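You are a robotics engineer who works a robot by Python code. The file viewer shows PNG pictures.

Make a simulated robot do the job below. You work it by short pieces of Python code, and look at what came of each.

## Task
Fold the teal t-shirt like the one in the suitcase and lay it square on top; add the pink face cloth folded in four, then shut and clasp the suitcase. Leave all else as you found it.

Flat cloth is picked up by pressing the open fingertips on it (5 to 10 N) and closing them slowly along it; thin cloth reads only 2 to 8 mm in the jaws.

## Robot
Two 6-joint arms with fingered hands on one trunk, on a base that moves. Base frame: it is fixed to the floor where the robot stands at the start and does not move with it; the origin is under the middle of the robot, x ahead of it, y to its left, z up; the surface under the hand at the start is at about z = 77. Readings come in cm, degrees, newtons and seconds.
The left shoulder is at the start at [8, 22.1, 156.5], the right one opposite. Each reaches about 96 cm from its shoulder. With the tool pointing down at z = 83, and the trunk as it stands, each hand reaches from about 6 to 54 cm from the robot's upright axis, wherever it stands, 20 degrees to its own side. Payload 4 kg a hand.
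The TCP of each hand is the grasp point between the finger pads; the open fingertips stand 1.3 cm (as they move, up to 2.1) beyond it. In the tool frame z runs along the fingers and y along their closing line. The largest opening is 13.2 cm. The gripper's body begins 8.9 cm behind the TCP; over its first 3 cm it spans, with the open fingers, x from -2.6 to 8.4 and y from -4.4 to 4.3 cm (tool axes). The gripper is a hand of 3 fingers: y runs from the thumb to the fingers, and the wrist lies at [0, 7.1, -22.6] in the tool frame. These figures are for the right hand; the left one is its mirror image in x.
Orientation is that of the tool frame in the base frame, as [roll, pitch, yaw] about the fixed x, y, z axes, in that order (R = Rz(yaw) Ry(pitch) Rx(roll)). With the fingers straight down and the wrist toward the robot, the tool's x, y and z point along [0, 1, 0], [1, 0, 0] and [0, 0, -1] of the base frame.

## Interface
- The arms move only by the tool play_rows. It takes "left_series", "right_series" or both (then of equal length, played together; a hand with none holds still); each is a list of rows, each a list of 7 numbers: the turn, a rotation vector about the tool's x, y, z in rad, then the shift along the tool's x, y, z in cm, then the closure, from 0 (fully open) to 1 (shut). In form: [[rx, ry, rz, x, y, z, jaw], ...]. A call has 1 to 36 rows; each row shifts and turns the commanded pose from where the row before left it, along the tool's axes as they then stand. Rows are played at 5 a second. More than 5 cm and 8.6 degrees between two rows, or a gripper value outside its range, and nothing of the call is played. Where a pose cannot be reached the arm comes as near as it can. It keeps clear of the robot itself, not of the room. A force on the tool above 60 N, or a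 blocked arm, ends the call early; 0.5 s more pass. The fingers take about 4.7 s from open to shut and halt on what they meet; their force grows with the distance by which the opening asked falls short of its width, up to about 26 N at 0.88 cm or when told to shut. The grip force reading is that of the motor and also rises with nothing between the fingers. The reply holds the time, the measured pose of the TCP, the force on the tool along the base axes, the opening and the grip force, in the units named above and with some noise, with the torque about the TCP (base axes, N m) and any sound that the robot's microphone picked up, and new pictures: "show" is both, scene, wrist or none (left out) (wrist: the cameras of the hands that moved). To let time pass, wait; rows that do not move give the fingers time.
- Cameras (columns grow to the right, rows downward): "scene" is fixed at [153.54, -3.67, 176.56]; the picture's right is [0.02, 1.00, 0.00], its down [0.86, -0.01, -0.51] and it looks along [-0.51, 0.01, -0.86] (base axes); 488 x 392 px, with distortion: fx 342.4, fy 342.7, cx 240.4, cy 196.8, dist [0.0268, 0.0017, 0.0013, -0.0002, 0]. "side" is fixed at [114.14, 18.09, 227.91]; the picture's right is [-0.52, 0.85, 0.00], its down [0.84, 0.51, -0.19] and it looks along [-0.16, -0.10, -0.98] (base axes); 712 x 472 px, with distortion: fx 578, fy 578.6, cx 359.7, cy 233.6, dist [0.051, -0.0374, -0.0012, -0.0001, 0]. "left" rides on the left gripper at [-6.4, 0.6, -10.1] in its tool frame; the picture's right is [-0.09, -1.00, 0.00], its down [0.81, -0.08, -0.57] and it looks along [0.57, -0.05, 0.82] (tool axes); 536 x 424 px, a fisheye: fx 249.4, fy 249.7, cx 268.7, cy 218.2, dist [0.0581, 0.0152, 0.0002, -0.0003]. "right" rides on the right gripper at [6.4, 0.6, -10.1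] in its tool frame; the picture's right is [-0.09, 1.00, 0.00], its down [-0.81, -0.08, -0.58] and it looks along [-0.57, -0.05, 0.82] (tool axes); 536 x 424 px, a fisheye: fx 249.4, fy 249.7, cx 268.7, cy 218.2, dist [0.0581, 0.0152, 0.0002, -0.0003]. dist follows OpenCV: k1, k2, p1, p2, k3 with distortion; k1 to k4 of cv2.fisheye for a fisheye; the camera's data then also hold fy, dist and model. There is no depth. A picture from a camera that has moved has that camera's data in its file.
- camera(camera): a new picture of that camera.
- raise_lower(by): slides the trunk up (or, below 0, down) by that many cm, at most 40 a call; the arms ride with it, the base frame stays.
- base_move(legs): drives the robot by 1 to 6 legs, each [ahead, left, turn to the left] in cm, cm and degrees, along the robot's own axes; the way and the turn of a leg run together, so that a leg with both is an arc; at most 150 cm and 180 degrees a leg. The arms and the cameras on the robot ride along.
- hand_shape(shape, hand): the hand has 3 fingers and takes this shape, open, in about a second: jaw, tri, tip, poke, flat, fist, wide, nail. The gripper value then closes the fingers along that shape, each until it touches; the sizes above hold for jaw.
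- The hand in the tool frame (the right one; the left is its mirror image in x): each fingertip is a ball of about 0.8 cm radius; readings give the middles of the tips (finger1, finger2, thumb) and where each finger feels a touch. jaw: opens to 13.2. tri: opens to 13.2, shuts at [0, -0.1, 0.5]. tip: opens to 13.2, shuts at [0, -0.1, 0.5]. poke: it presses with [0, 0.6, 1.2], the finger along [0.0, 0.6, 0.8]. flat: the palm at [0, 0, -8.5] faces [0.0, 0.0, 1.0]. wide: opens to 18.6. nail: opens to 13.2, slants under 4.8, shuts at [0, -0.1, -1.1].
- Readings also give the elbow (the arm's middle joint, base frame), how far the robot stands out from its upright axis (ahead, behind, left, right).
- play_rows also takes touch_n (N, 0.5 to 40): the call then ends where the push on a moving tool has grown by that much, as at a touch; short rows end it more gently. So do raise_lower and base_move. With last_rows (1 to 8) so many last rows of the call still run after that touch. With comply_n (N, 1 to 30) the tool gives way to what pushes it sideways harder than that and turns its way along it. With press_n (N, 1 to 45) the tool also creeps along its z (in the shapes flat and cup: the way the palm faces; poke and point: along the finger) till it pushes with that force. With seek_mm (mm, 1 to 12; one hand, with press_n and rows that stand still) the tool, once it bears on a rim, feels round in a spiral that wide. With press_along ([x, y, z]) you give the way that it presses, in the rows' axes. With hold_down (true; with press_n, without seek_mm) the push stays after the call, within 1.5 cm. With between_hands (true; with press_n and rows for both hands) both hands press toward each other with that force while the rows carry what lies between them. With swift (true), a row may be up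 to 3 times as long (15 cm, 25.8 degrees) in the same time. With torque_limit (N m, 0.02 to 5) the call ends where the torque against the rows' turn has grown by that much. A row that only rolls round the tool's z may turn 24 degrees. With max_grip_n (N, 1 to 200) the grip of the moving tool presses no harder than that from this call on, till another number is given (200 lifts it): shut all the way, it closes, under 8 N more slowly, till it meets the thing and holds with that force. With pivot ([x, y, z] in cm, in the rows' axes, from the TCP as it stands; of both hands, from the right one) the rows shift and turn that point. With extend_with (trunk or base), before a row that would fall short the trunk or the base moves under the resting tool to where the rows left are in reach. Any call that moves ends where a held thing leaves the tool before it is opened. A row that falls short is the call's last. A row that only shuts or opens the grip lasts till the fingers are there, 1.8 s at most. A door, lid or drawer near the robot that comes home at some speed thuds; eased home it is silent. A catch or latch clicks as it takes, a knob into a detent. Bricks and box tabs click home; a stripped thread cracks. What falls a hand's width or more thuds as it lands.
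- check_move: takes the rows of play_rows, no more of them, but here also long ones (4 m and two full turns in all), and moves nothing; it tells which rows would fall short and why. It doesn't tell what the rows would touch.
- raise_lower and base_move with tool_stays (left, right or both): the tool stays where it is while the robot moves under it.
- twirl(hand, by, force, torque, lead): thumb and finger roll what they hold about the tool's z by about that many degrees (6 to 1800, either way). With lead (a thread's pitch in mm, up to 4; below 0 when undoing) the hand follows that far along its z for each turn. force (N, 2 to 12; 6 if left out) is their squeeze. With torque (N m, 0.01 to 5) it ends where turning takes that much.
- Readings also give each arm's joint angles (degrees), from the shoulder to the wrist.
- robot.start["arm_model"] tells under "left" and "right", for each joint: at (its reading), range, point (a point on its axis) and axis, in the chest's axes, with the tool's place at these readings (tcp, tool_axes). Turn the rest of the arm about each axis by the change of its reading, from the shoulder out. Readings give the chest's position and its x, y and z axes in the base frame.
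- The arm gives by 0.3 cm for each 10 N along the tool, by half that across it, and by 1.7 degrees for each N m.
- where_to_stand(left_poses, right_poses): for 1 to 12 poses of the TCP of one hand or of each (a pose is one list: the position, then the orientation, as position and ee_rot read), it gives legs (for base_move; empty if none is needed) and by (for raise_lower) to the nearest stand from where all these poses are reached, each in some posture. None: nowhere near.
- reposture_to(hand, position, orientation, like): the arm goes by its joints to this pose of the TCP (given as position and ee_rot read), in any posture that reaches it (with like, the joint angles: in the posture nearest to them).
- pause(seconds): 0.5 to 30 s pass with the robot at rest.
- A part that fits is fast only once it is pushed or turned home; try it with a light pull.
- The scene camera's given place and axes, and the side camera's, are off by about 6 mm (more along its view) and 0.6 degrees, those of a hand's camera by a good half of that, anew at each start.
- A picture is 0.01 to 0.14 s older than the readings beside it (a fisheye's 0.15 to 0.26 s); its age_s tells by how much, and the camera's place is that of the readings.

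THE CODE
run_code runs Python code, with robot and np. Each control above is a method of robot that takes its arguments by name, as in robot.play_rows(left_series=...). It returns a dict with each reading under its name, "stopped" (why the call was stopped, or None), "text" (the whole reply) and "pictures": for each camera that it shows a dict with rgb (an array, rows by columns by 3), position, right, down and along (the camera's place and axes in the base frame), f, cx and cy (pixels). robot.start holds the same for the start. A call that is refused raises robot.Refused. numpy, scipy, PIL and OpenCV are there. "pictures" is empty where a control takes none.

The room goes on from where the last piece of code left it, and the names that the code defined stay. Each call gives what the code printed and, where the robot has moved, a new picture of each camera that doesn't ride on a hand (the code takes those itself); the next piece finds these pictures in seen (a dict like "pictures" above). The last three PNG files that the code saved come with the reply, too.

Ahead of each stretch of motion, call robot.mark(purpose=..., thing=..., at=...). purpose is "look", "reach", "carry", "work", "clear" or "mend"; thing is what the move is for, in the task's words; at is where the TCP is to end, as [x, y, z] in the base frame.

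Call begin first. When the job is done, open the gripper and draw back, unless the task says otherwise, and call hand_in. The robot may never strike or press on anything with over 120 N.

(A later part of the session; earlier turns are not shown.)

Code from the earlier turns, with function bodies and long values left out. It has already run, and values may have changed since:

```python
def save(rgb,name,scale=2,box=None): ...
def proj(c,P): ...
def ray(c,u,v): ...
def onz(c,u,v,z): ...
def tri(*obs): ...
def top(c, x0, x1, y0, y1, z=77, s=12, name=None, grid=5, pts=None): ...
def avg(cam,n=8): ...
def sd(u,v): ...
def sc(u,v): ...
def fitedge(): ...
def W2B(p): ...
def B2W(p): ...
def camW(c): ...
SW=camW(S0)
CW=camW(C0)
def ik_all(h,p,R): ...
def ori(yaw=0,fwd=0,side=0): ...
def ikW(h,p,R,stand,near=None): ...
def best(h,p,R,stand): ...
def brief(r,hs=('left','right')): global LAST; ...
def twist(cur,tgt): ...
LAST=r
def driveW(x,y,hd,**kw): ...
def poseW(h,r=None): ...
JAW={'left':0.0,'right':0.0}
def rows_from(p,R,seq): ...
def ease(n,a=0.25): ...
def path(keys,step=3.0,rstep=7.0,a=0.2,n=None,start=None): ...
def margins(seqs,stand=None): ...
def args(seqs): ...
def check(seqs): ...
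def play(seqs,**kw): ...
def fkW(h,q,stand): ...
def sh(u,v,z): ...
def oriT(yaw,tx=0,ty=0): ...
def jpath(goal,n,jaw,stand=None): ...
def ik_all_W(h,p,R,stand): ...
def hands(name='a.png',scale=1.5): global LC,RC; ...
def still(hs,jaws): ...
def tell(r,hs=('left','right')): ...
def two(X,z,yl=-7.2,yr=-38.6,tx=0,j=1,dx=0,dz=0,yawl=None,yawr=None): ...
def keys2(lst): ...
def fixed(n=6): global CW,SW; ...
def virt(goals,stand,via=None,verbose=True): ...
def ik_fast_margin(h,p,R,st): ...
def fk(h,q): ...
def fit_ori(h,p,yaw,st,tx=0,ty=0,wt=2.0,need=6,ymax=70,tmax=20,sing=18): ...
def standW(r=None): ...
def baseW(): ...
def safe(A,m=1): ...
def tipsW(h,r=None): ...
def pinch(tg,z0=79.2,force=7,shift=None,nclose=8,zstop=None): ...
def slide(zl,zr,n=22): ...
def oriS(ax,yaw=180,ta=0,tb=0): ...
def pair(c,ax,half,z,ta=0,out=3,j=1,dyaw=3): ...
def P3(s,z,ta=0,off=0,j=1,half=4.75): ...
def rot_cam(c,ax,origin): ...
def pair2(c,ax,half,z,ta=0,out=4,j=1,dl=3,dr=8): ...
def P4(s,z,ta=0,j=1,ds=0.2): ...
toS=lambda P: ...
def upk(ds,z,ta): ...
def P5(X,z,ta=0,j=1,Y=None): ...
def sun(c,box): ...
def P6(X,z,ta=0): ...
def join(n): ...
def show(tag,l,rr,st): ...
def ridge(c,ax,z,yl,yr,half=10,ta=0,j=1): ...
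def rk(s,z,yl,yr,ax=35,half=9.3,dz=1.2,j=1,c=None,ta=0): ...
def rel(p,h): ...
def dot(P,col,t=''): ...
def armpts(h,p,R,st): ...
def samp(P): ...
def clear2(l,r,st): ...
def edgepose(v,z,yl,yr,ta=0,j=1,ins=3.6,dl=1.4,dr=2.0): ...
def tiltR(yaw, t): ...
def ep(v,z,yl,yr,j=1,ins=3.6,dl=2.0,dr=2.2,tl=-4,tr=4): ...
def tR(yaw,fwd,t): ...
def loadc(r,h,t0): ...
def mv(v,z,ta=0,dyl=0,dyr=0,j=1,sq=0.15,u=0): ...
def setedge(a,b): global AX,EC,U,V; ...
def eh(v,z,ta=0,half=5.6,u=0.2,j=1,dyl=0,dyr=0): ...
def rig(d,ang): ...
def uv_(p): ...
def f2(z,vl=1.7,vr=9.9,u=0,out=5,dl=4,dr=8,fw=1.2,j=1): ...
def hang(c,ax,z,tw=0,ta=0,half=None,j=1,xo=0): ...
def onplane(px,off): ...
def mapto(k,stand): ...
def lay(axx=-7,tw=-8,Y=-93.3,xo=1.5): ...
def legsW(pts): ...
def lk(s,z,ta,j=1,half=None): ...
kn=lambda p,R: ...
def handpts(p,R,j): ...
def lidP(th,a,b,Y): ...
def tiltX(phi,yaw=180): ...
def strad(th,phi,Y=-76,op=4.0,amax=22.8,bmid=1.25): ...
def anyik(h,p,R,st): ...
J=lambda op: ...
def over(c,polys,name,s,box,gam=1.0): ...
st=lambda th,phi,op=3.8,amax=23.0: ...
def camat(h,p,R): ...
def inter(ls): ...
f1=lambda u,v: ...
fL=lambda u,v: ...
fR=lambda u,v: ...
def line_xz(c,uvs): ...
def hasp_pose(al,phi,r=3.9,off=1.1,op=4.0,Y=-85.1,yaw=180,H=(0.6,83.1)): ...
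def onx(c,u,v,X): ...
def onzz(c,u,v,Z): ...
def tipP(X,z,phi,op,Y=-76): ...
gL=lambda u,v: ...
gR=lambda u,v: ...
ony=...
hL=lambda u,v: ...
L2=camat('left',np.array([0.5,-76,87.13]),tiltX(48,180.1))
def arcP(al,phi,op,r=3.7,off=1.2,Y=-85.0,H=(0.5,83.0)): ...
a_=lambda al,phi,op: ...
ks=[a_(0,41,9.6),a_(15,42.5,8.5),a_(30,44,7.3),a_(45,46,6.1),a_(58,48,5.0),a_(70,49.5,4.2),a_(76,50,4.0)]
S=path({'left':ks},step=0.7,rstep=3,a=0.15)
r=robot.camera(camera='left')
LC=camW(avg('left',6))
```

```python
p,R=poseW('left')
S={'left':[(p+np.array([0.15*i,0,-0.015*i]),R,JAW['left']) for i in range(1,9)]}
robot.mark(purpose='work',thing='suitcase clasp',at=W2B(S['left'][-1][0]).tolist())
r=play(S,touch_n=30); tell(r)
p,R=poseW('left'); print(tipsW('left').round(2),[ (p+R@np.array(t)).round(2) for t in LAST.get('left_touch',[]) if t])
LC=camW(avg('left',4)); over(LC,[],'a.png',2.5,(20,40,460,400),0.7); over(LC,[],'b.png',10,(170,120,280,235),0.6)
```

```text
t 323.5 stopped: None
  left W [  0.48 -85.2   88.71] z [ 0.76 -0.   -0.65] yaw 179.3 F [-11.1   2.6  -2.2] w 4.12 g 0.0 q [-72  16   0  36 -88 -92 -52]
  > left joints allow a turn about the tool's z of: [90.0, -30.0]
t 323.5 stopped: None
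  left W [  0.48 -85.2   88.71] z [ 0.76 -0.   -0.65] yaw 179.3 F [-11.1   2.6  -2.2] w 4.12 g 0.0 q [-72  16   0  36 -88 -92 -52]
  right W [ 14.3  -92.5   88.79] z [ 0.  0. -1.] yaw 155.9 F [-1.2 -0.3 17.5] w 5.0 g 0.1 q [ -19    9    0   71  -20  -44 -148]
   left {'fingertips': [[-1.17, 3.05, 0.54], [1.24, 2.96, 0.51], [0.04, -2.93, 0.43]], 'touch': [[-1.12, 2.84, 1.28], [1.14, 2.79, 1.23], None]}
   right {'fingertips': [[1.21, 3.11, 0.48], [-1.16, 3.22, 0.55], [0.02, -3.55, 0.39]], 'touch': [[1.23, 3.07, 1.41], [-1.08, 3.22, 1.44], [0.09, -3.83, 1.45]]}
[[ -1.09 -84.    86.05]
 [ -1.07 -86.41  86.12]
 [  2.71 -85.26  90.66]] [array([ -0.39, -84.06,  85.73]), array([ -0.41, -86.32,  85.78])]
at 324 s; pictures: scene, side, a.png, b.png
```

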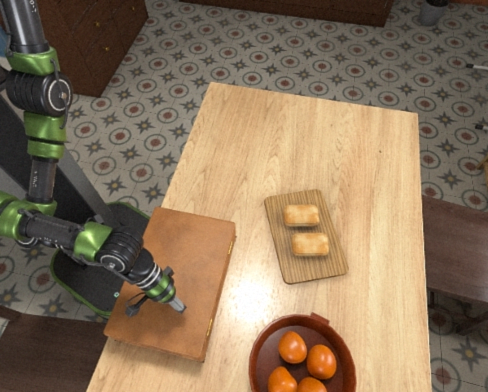

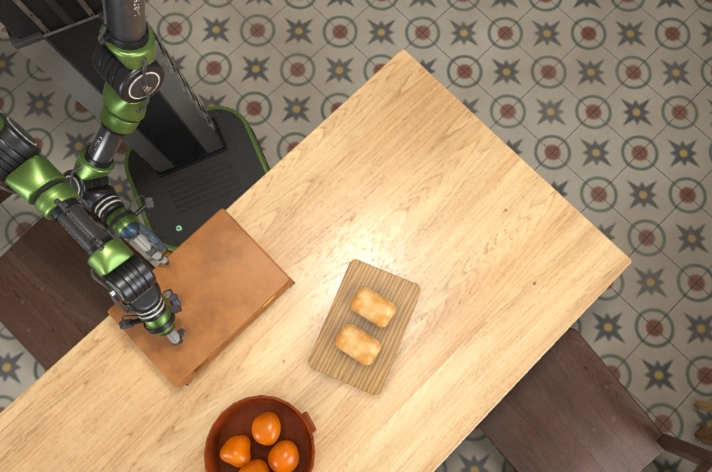

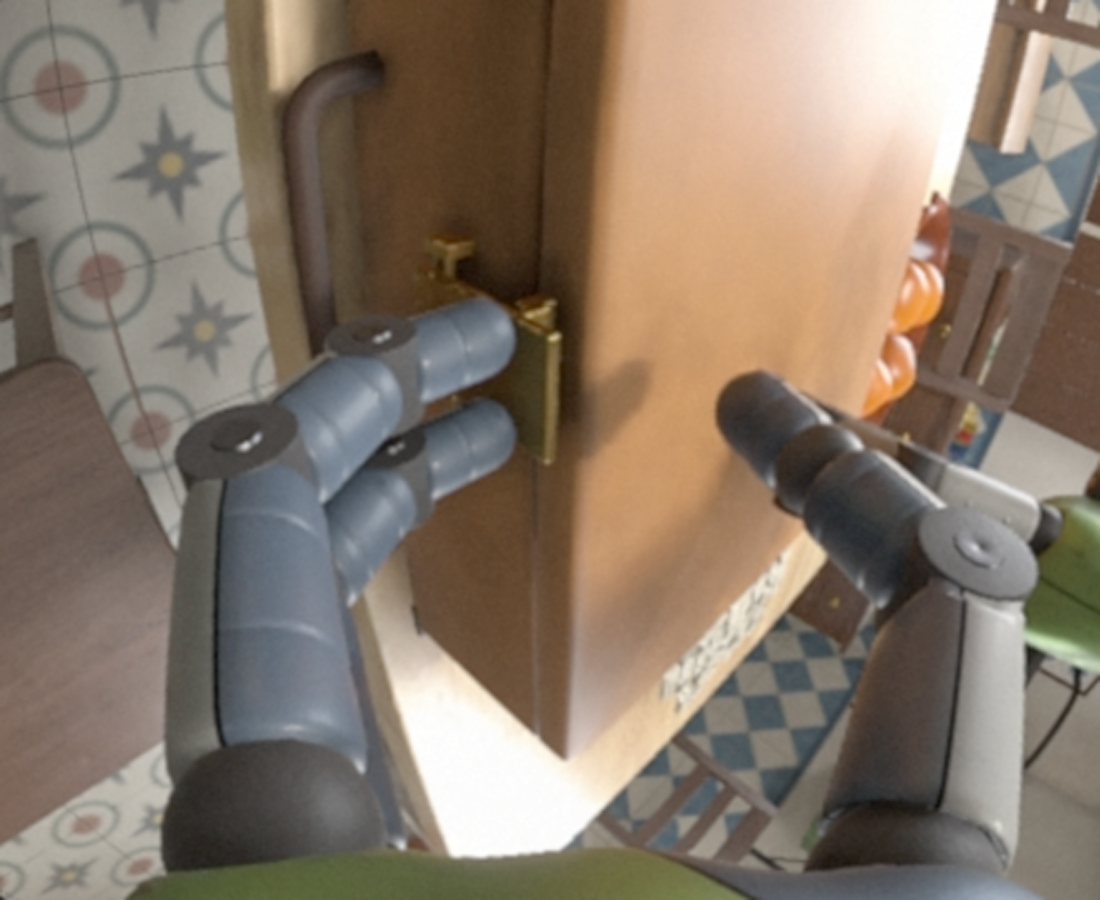

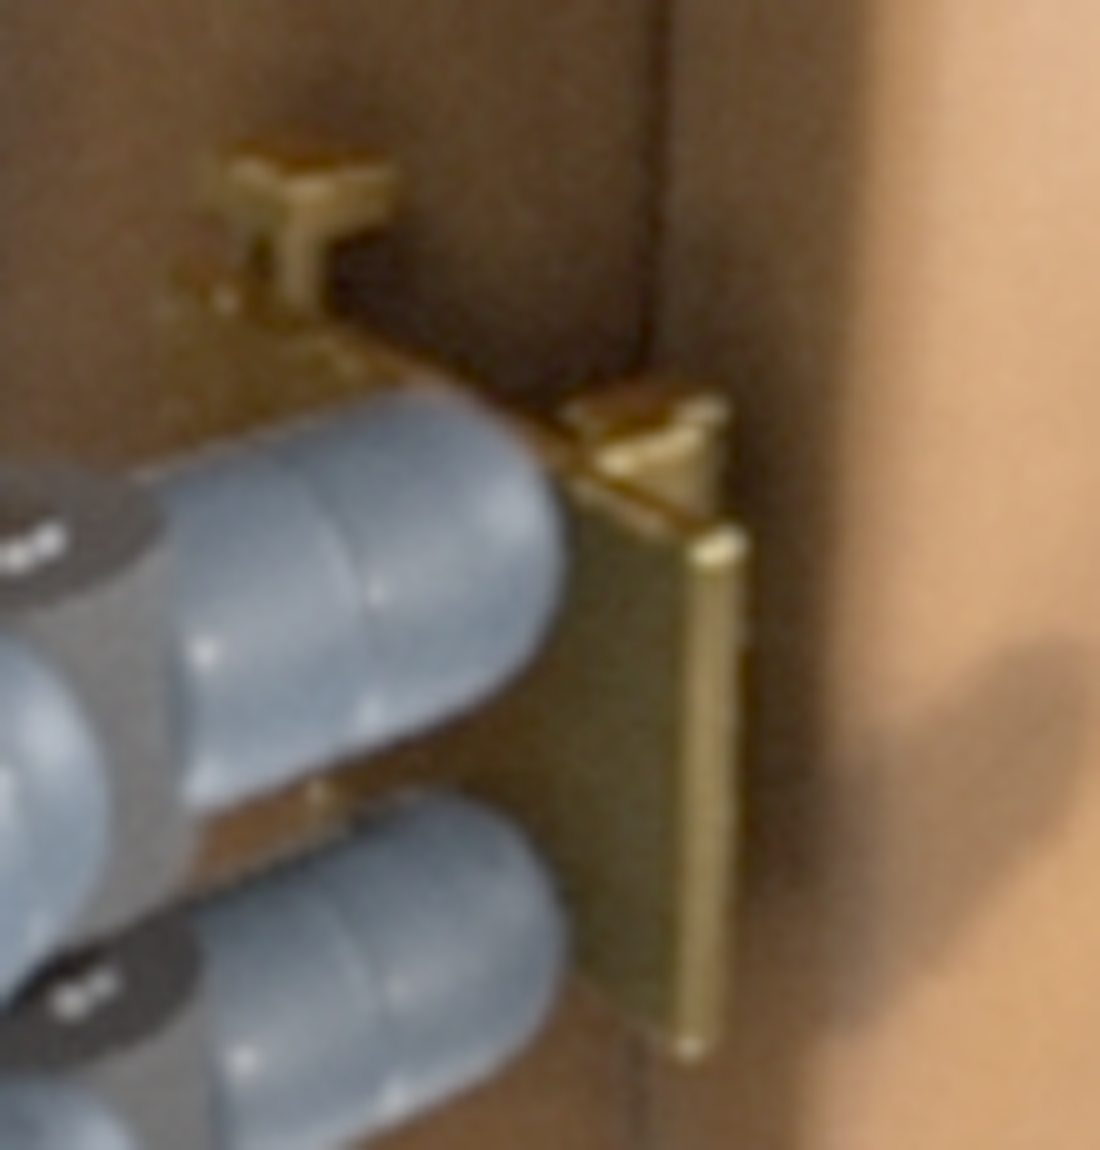

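```python
LC=camW(avg('left',12)); RC=camW(avg('right',8))
kL=lambda u,v:(u/10+170-.5,v/10+120-.5)
for Y in(-83.6,-83.8):
    print(Y,{n:ony(LC,*kL(*q),Y)[[0,2]].tolist() for n,q in dict(base=(185,272),mid=(440,385),top=(715,545),hook0=(610,465),hook1=(700,428),c0=(570,410),c1=(720,408)).items()})
print('lug',[ony(LC,*kL(*q),-83.1)[[0,2]].tolist() for q in[(230,160),(305,190),(390,175)]])
print('-Y top',ony(LC,*kL(690,1045),-86.5))
over(LC,[],'a.png',24,(215,148,255,185),0.6); over(RC,[],'b.png',10,(440,100,536,200),0.7)
```

```text
-83.6 {'base': [0.06, 82.68], 'mid': [0.07, 85.1], 'top': [-0.2, 87.45], 'hook0': [0.04, 86.46], 'hook1': [0.7, 86.41], 'c0': [0.35, 85.8], 'c1': [0.96, 86.28]}
-83.8 {'base': [0.37, 82.18], 'mid': [0.37, 84.7], 'top': [0.09, 87.15], 'hook0': [0.35, 86.12], 'hook1': [1.03, 86.06], 'c0': [0.67, 85.44], 'c1': [1.31, 85.93]}
lug [[0.62, 82.37], [0.6, 83.17], [1.14, 83.27]]
-Y top [ -0.2  -86.5   87.37]
at 324 s; pictures: a.png, b.png
```

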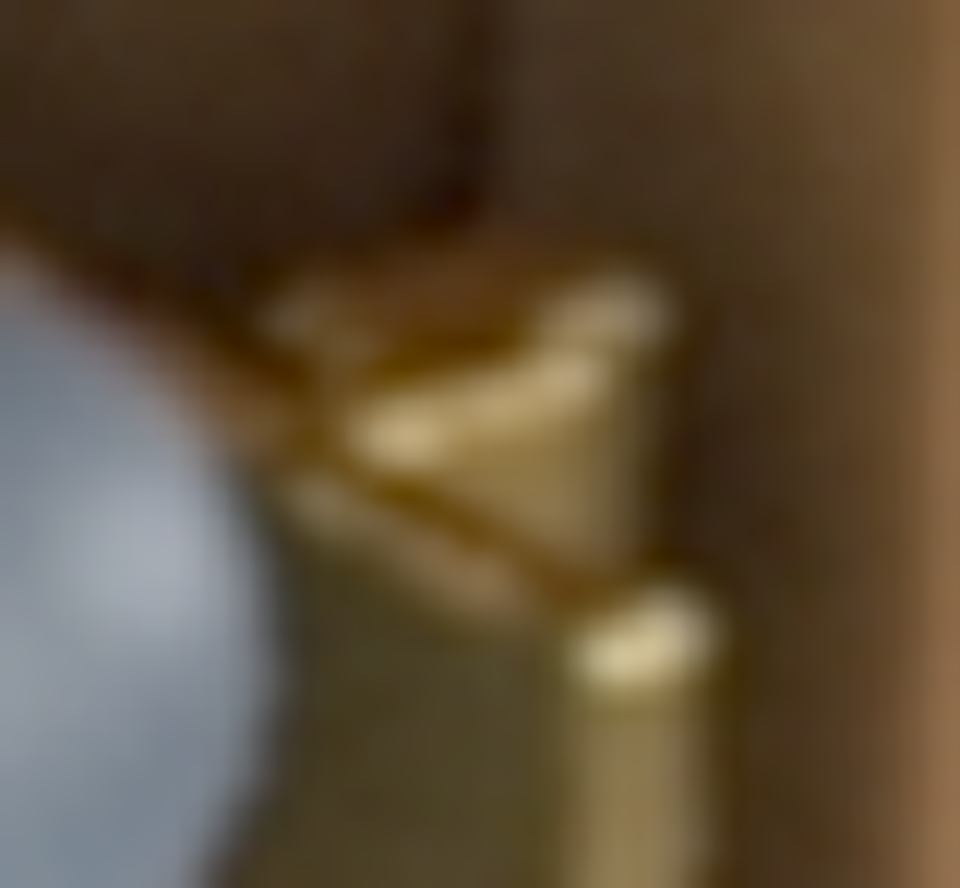

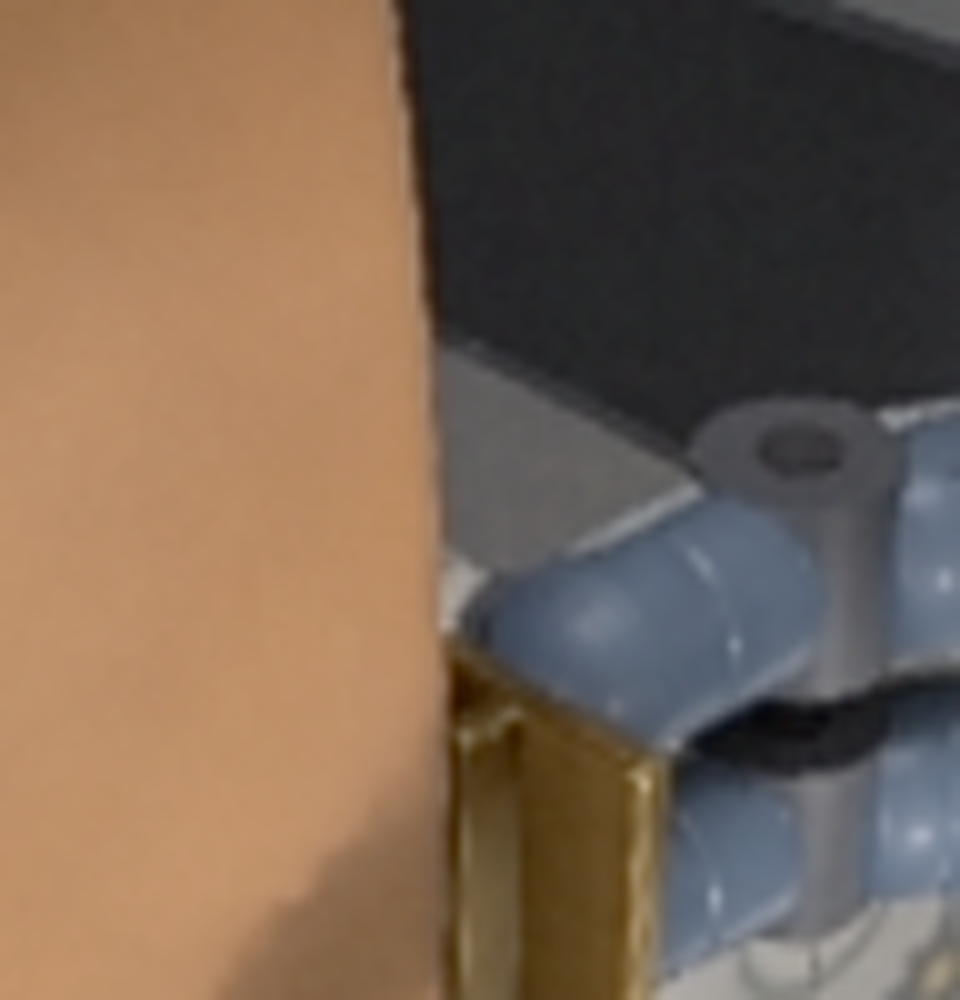

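```python
print(LAST['clock'],poseW('left')[0].round(2),poseW('right')[0].round(2),JAW)
robot.mark(purpose='work',thing='suitcase lid, held down for clasping',at=W2B(poseW('right')[0]).tolist())
r=robot.play_rows(**still(['right'],[JAW['right']]*3),press_n=30,hold_down=True); tell(r)
if not r['stopped'] and 'click' not in r['text']:
    p,R=poseW('left')
    S={'left':[(p+np.array([0.35+0.15*i,0,0.04*i]),R,JAW['left']) for i in range(1,9)]}
    robot.mark(purpose='work',thing='suitcase clasp',at=W2B(S['left'][-1][0]).tolist())
    r=play(S,touch_n=22); tell(r)
p,R=poseW('left'); print(tipsW('left').round(2),[ (p+R@np.array(t)).round(2) for t in LAST.get('left_touch',[]) if t])
LC=camW(avg('left',8)); RC=camW(avg('right',6))
over(LC,[],'a.png',2.5,(20,40,460,400),0.7); over(LC,[],'b.png',10,(170,120,280,235),0.6); over(RC,[],'c.png',10,(440,100,536,200),0.7)
```

```text
323.5 [  0.48 -85.2   88.71] [ 14.3  -92.5   88.79] {'left': 0.696969696969697, 'right': 0.6212121212121212}
t 324.9 stopped: None
  left W [  0.41 -85.19  88.72] z [ 0.76 -0.   -0.65] yaw 179.3 F [-12.3   1.8  -4.5] w 3.92 g 0.1 q [-72  16   0  36 -88 -92 -52]
  right W [ 14.41 -92.53  88.73] z [ 0.  0. -1.] yaw 156.0 F [-0.7 -1.4 29.5] w 5.04 g 0.1 q [ -19    9    0   70  -20  -44 -148]
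   left {'fingertips': [[-1.22, 2.96, 0.68], [1.16, 2.9, 0.64], [0.04, -2.93, 0.43]], 'touch': [[-1.15, 2.7, 1.31], [1.07, 2.77, 1.37], None]}
   right {'fingertips': [[1.23, 3.34, 0.44], [-1.16, 3.33, 0.51], [-0.06, -3.39, 0.37]], 'touch': [[1.22, 3.38, 1.36], [-1.08, 3.29, 1.4], [0.1, -3.64, 1.43]]}
t 327.1 stopped: None
  left W [  1.72 -85.06  88.9 ] z [ 0.75  0.   -0.66] yaw 178.9 F [-21.2   5.4  -6.2] w 4.12 g 0.1 q [-70  14   0  39 -88 -90 -54]
  > left joints allow a turn about the tool's z of: [90.0, -80.0]
  > heard: click
t 327.1 stopped: None
  left W [  1.72 -85.06  88.9 ] z [ 0.75  0.   -0.66] yaw 178.9 F [-21.2   5.4  -6.2] w 4.12 g 0.1 q [-70  14   0  39 -88 -90 -54]
  right W [ 14.86 -92.49  88.75] z [ 0.01  0.   -1.  ] yaw 155.7 F [ 9.  -1.2 27.5] w 4.64 g 0.1 q [ -19   10    0   70  -21  -43 -147]
  > heard: click
   left {'fingertips': [[-1.24, 2.97, 0.62], [1.16, 3.1, 0.49], [0.04, -2.93, 0.43]], 'touch': [[-0.84, 3.02, 1.4], [1.43, 2.99, 1.37], None]}
   right {'fingertips': [[1.26, 3.06, 0.38], [-1.14, 2.86, 0.5], [0.06, -3.19, 0.39]], 'touch': [[1.27, 2.99, 1.4], [-1.0, 2.89, 1.36], [0.27, -3.52, 1.44]]}
[[ 2.300e-01 -8.378e+01  8.627e+01]
 [ 3.000e-02 -8.618e+01  8.624e+01]
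 [ 3.970e+00 -8.513e+01  9.082e+01]] [array([  0.78, -84.18,  85.72]), array([  0.76, -86.45,  85.73])]
at 327 s; pictures: scene, side, a.png, b.png, c.png
```

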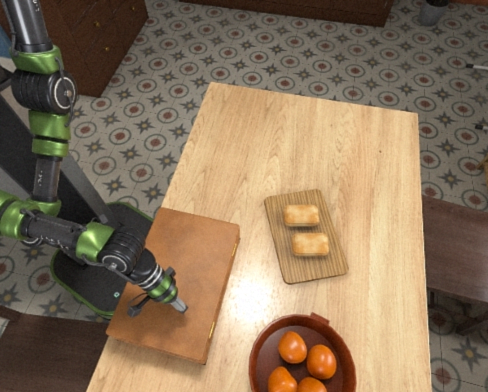

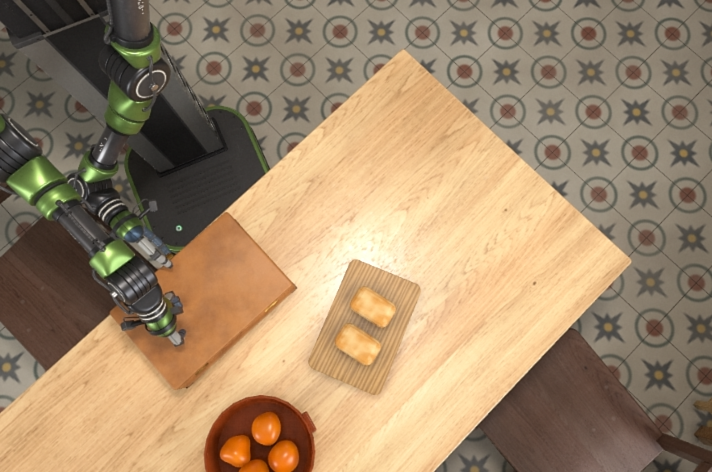

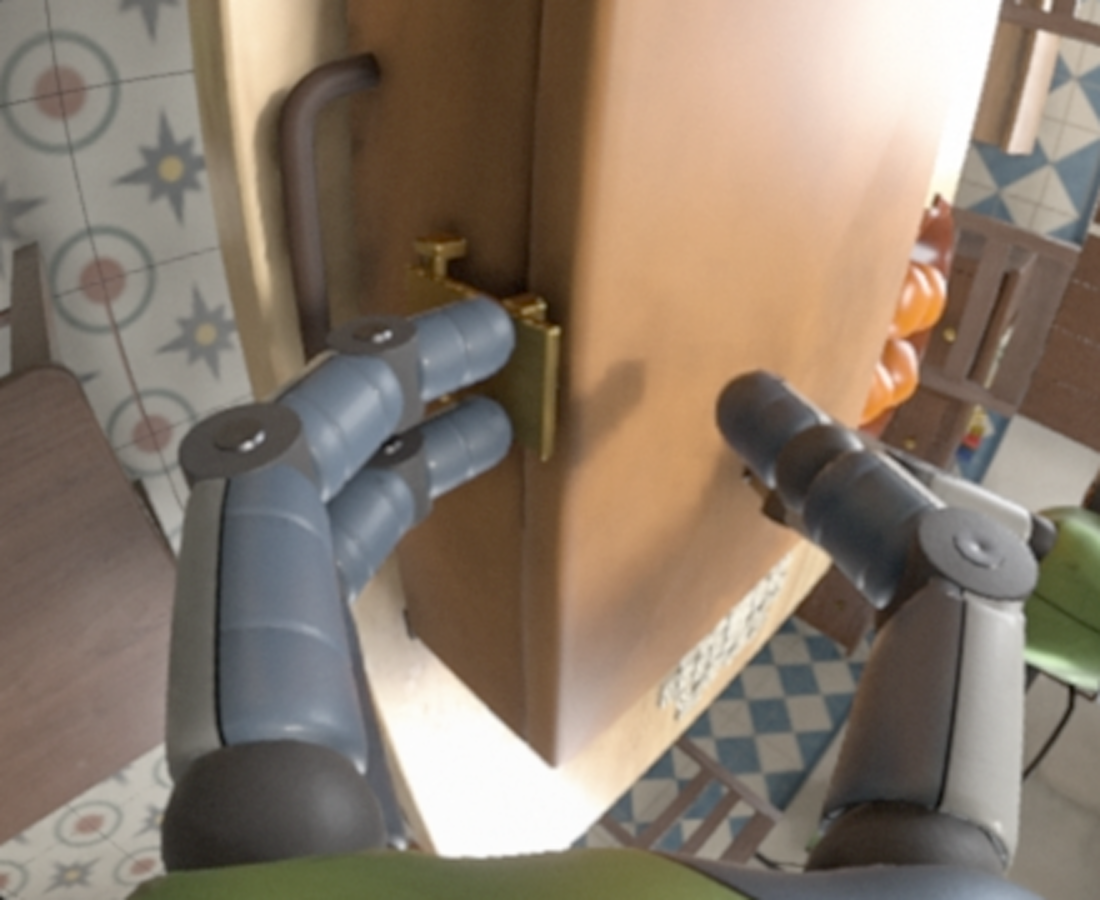

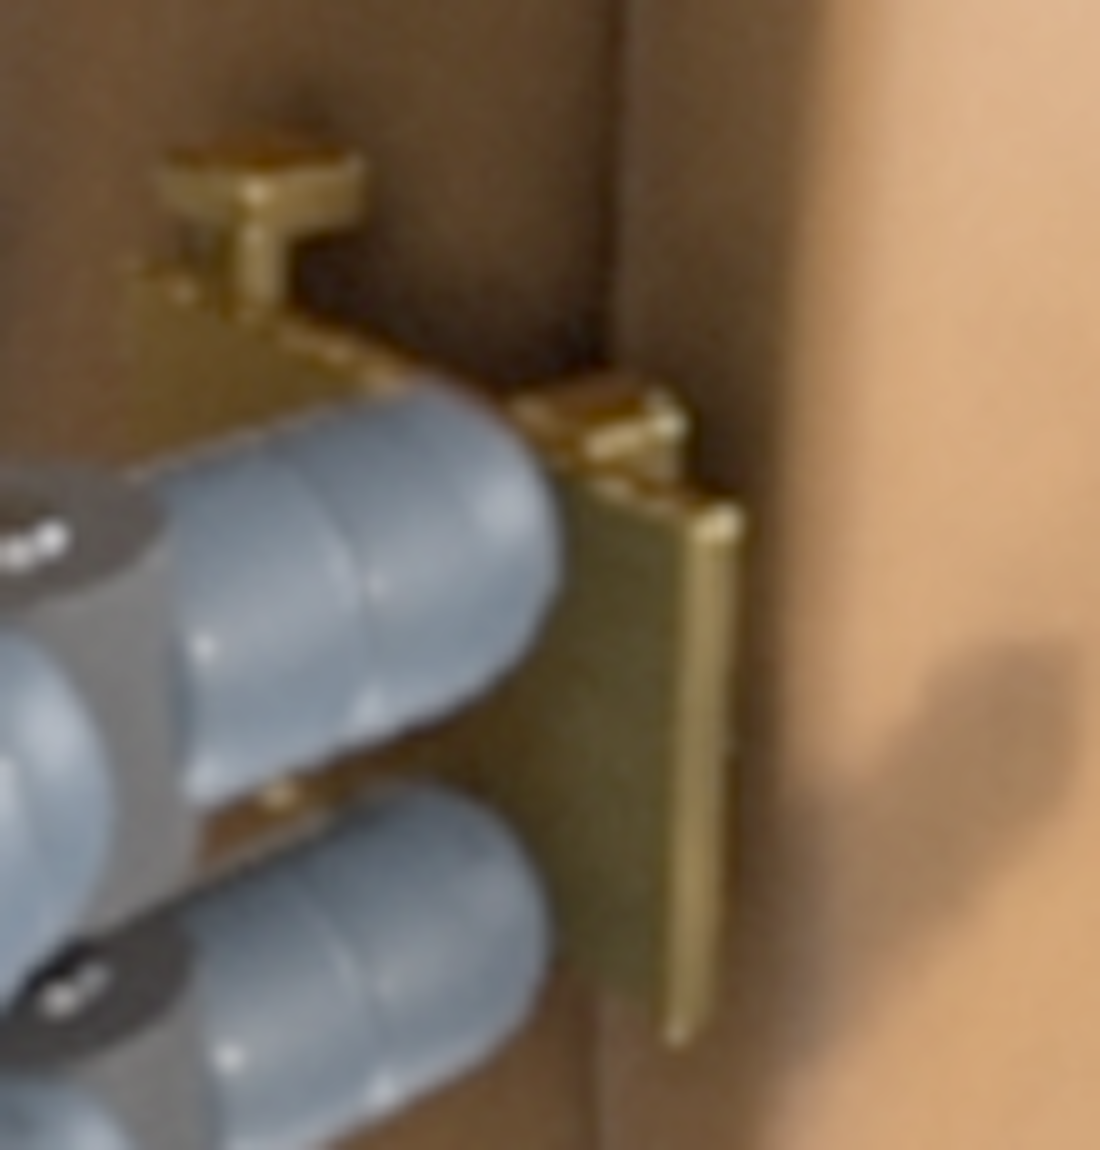

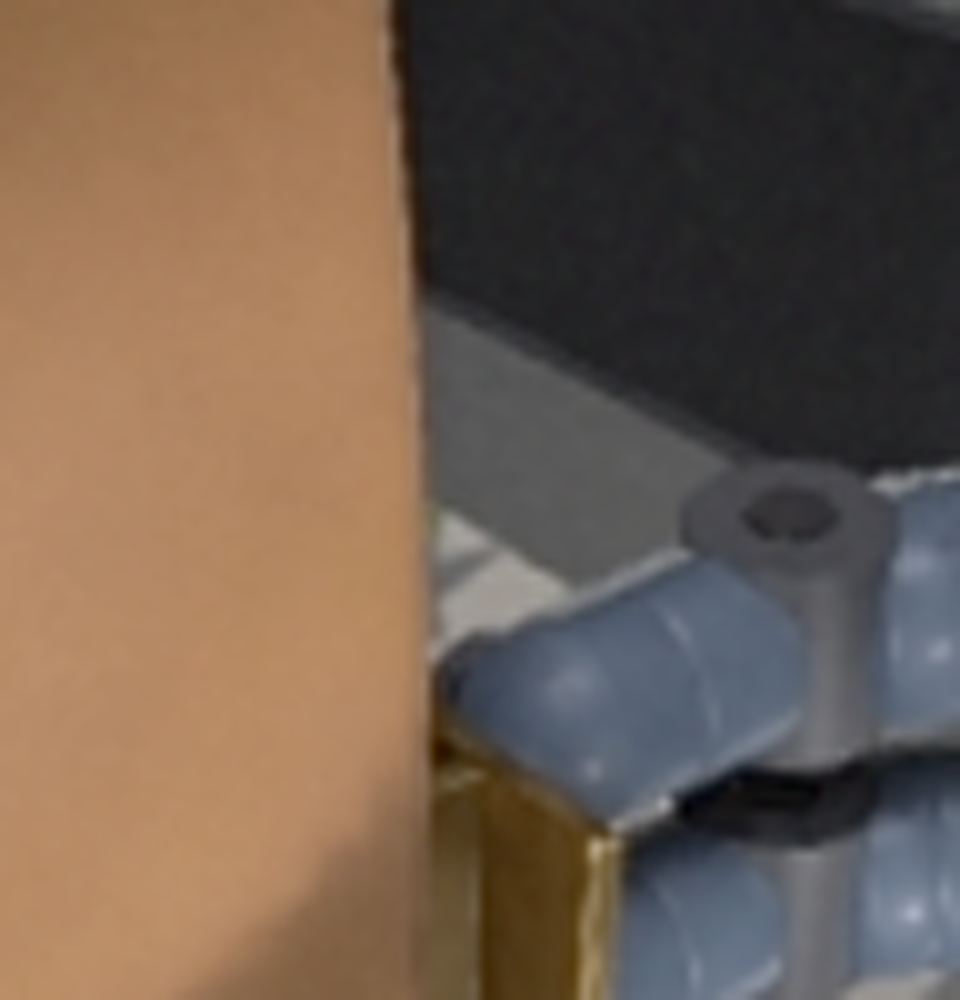

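```python
pl,Rl=poseW('left'); pr,Rr=poseW('right')
Lk=[(pl+[-1.0,0,0.05],tiltX(49.5),JAW['left']),(pl+[-2.3,0.1,0.7],tiltX(48.5),J(4.8)),(pl+[-3.4,0.3,1.8],tiltX(47),J(6.2))]
Rk=[(pr+[-0.2,0,0.0],Rr,JAW['right']),(pr+[-0.4,-0.1,1.5],Rr,JAW['right']),(pr+[-0.9,-0.4,4.0],Rr,J(6.4))]
S=path({'left':Lk,'right':Rk},step=1.0,a=0.2); margins(S); check(S)
if safe(S):
    robot.mark(purpose='clear',thing='suitcase',at=W2B(Lk[-1][0]).tolist())
    r=play(S); tell(r)
    LC=camW(avg('left',10)); RC=camW(avg('right',6))
    over(LC,[],'a.png',2.5,(20,40,460,400),0.7)
    u,v=proj(LC,np.array([1.5,-85,85.5])); u,v=int(u),int(v)
    over(LC,[],'b.png',10,(u-50,v-55,u+50,v+50),0.6); over(RC,[],'c.png',2,(0,0,536,424),0.7); print(u,v)
```

```text
left 6 margins [24, 23, 22, 22, 22, 22]
   max joint step [1. 2. 0. 4. 1. 1. 2.] end q [-74.   9.   0.  52. -85. -93. -61.]
right 6 margins [25, 24, 23, 22, 21, 20]
   max joint step [0. 1. 0. 3. 1. 2. 1.] end q [ -18.    7.    0.   80.  -18.  -50. -151.]
n 6 max step [(np.float64(0.96), np.float64(0.7)), (np.float64(1.21), np.float64(0.0))]
every row is in reach
left fingertips at the last pose, as now bent (base frame): [[118.2, -36.5, 88.0], [120.5, -37.2, 88.1], [120.2, -33.1, 92.6]]
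right fingertips at the last pose, as now bent (base frame): [[130.0, -26.7, 90.6], [128.2, -25.1, 90.5], [132.9, -21.0, 90.7]]
t 328.9 stopped: None
  left W [ -0.81 -84.87  90.72] z [ 0.74 -0.   -0.67] yaw -178.8 F [ 1.1  1.3 -3.9] w 6.16 g 0.0 q [-75  10   0  50 -86 -94 -59]
  right W [ 13.22 -92.97  91.07] z [ 0. -0. -1.] yaw 155.8 F [ 0.2 -0.  -0.9] w 6.68 g 11.5 q [ -18    6    0   80  -19  -49 -150]
  > left joints allow a turn about the tool's z of: [90.0, -80.0]
  > right joints allow a turn about the tool's z of: [330.0, -10.0]
t 328.9 stopped: None
  left W [ -0.81 -84.87  90.72] z [ 0.74 -0.   -0.67] yaw -178.8 F [ 1.1  1.3 -3.9] w 6.16 g 0.0 q [-75  10   0  50 -86 -94 -59]
  right W [ 13.22 -92.97  91.07] z [ 0. -0. -1.] yaw 155.8 F [ 0.2 -0.  -0.9] w 6.68 g 11.5 q [ -18    6    0   80  -19  -49 -150]
   left {'fingertips': [[-1.24, 3.92, 0.55], [1.18, 3.9, 0.46], [0.05, -3.92, 0.36]]}
   right {'fingertips': [[1.21, 4.27, 0.54], [-1.21, 4.33, 0.49], [-0.01, -4.05, 0.41]]}
232 164
at 329 s; pictures: scene, side, a.png, b.png, c.png
```

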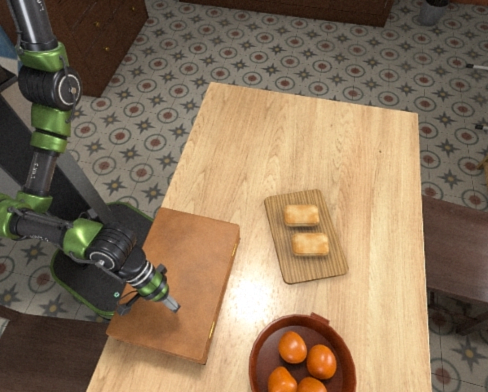

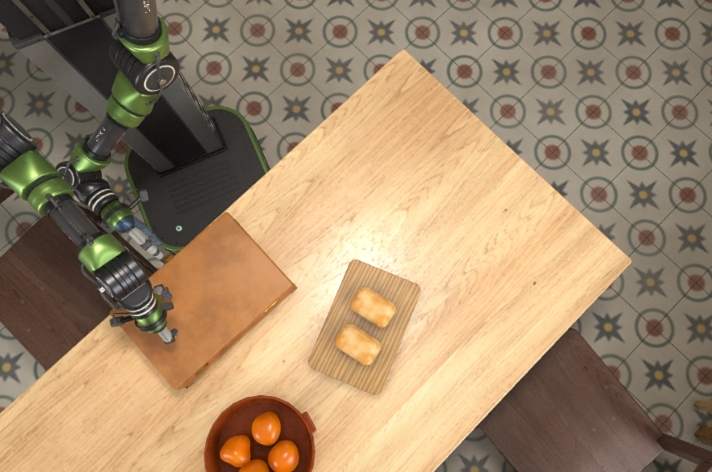

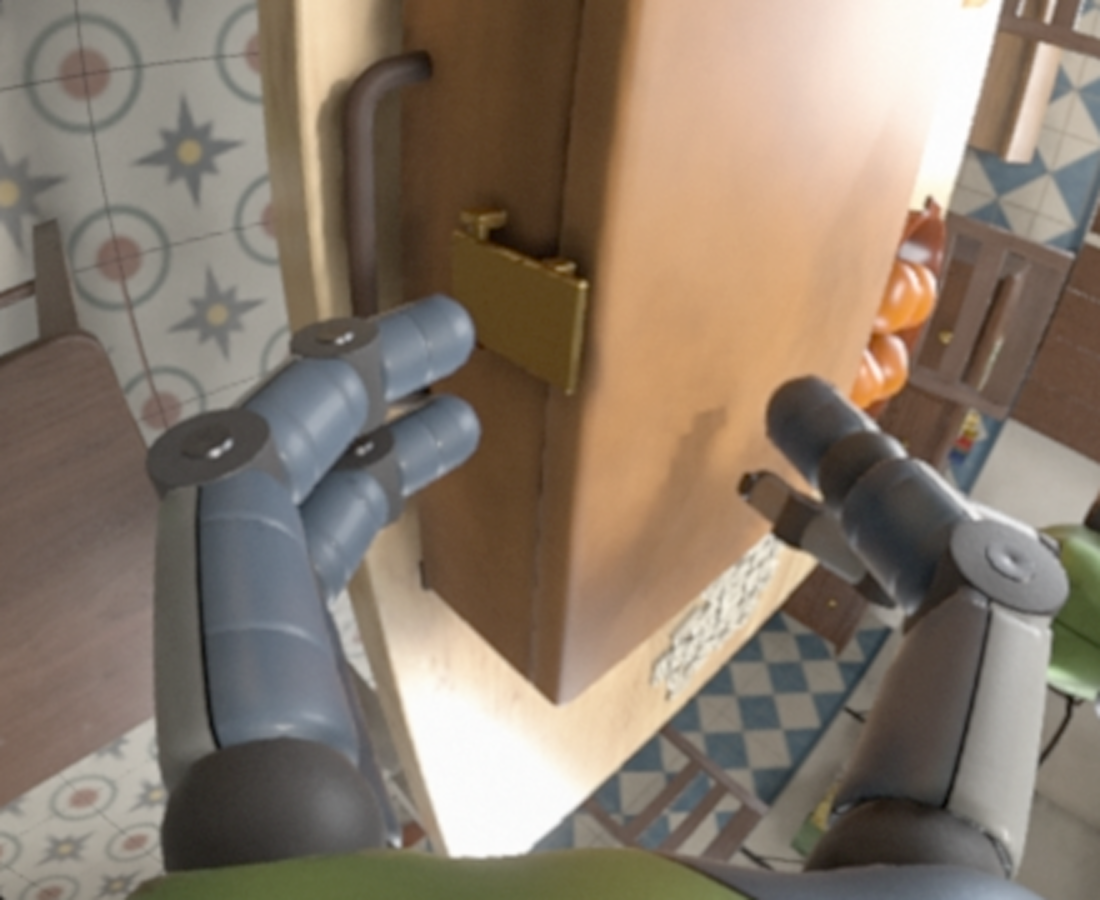

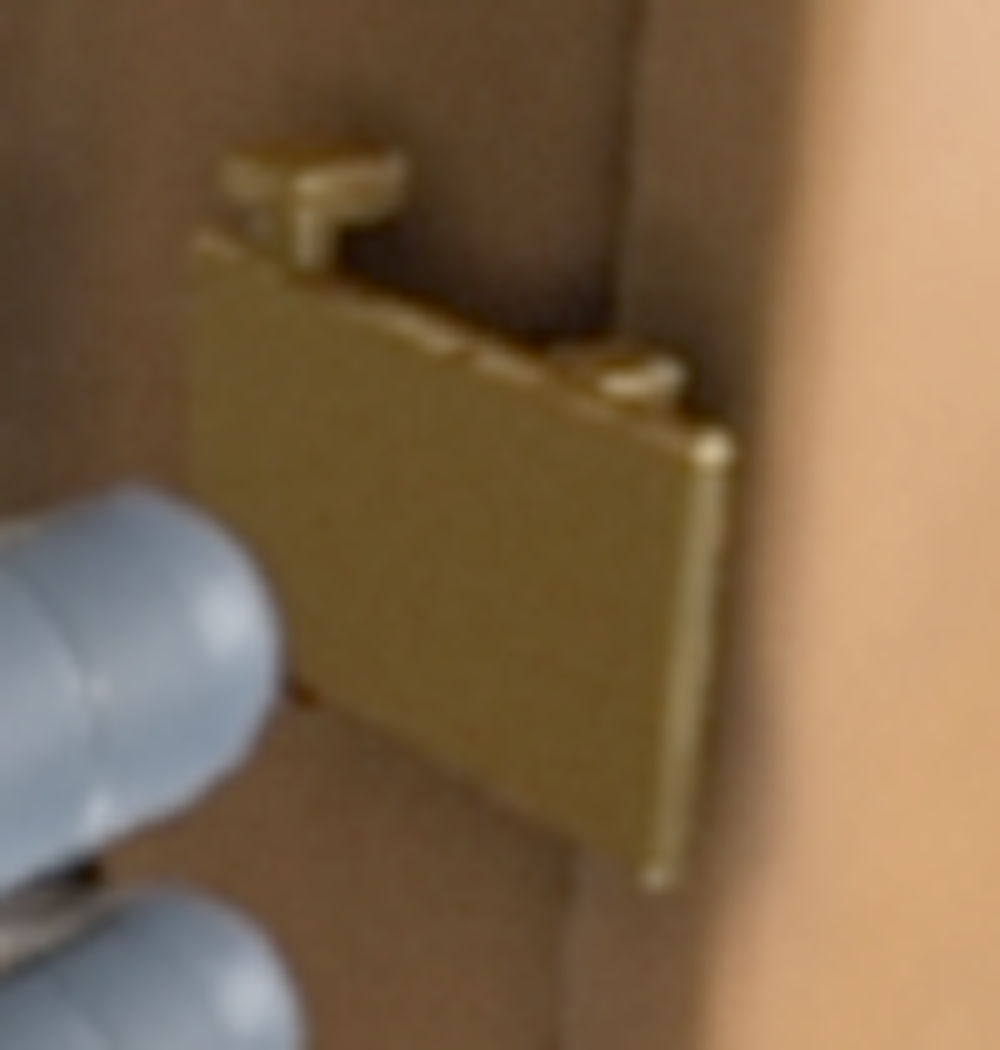

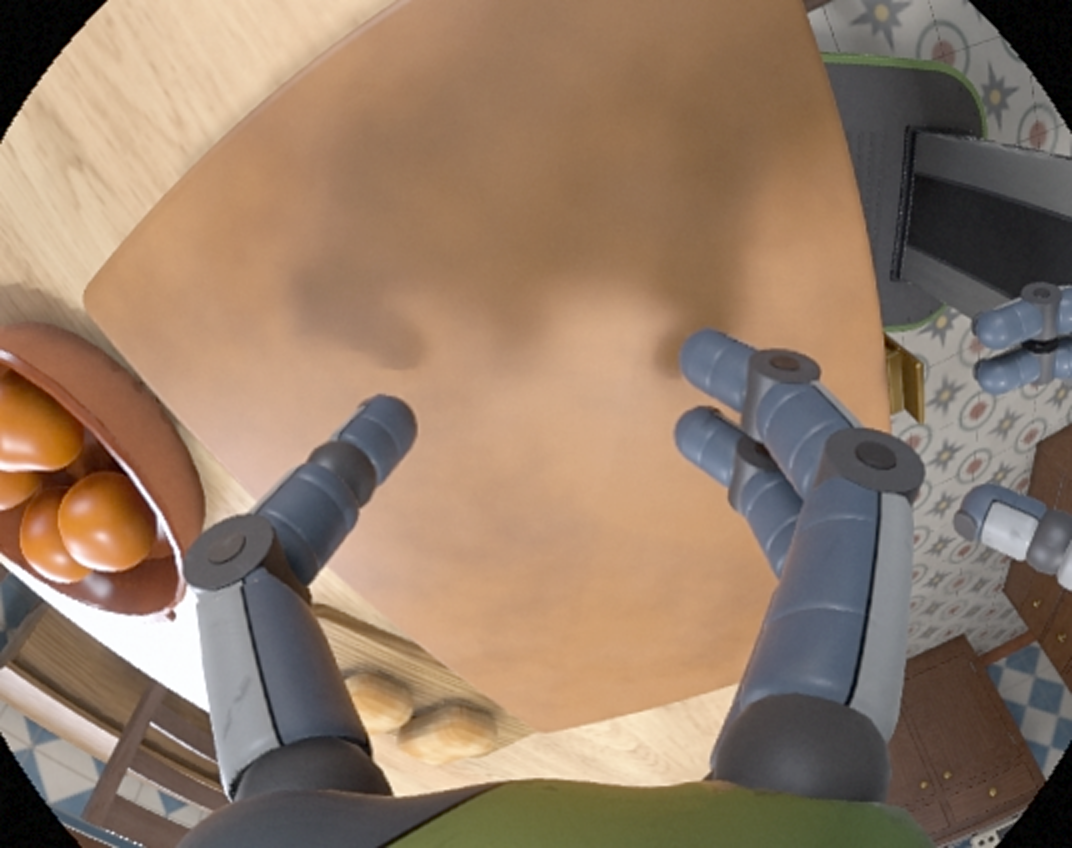

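```python
mL=lambda a,b:(a/10+182-.5,b/10+109-.5)
b0,t0=ony(LC,*mL(203,238),-83.65),ony(LC,*mL(708,450),-83.65)
print('hasp base',b0,'top',t0,'angle',np.degrees(np.arctan2(t0[2]-b0[2],-(t0[0]-b0[0]))).round(1))
Lk=[(np.array([-3.5,-81,96.]),tiltX(38),J(9)),(np.array([-5,-73,103.]),tiltX(24),0.0)]
Rk=[(np.array([10,-95,98.]),ori(154),J(9)),(np.array([2,-99,105.]),ori(152),0.0)]
S=path({'left':Lk,'right':Rk},step=2.0,a=0.25); margins(S); check(S)
print([clear2(l,r,standW())[2] for l,r in zip(S['left'],S['right'])])
if safe(S):
    robot.mark(purpose='clear',thing='suitcase',at=W2B(Lk[-1][0]).tolist())
    r=play(S); hands(); fixed(6)
    st_=robot.start['pictures']; print(list(st_))
    save(np.hstack([st_['scene']['rgb'],CW['rgb']]),'b.png',1.7)
    if 'side' in st_: save(np.vstack([st_['side']['rgb'],SW['rgb']]),'c.png',1.5)
```

```text
hasp base [  1.47 -83.65  81.98] top [  1.42 -83.65  87.26] angle 89.5
left 13 margins [21, 21, 21, 21, 21, 20, 20, 20, 19, 19, 19, 19, 19]
   max joint step [1. 3. 0. 8. 2. 0. 4.] end q [-72. -19.   0. 116. -64. -96. -95.]
right 13 margins [21, 20, 18, 17, 16, 15, 13, 12, 11, 9, 8, 7, 6]
   max joint step [1. 2. 0. 4. 1. 3. 1.] end q [  -7.   -9.    0.  119.  -10.  -71. -165.]
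n 13 max step [(np.float64(1.7), np.float64(2.4)), (np.float64(1.86), np.float64(0.4))]
every row is in reach
left fingertips at the last pose, as now bent (base frame): [[105.3, -39.5, 101.0], [107.6, -40.1, 100.9], [108.2, -32.8, 104.3]]
right fingertips at the last pose, as now bent (base frame): [[132.1, -40.0, 104.4], [130.3, -38.4, 104.4], [136.8, -32.9, 104.6]]
[np.float64(17.3), np.float64(16.9), np.float64(16.1), np.float64(14.8), np.float64(13.9), np.float64(13.3), np.float64(13.2), np.float64(13.6), np.float64(14.4), np.float64(15.6), np.float64(17.0), np.float64(17.9), np.float64(18.5)]
t 332.1 stopped: None
  left W [ -4.95 -73.02 103.03] z [ 0.41  0.   -0.91] yaw 179.7 F [ 0.2  0.5 -1.8] w 13.2 g 0.1 q [-73 -19   0 115 -65 -96 -95]
  right W [  2.05 -98.91 104.94] z [ 0. -0. -1.] yaw 152.3 F [ 0.1  0.6 -0.4] w 13.2 g 0.1 q [  -7  -10    0  119  -10  -70 -166]
  > left joints allow a turn about the tool's z of: [70.0, -30.0]
  > right joints allow a turn about the tool's z of: [80.0, 0.0]
['scene', 'right', 'left', 'side']
at 332 s; pictures: scene, side, a.png, b.png, c.png
```

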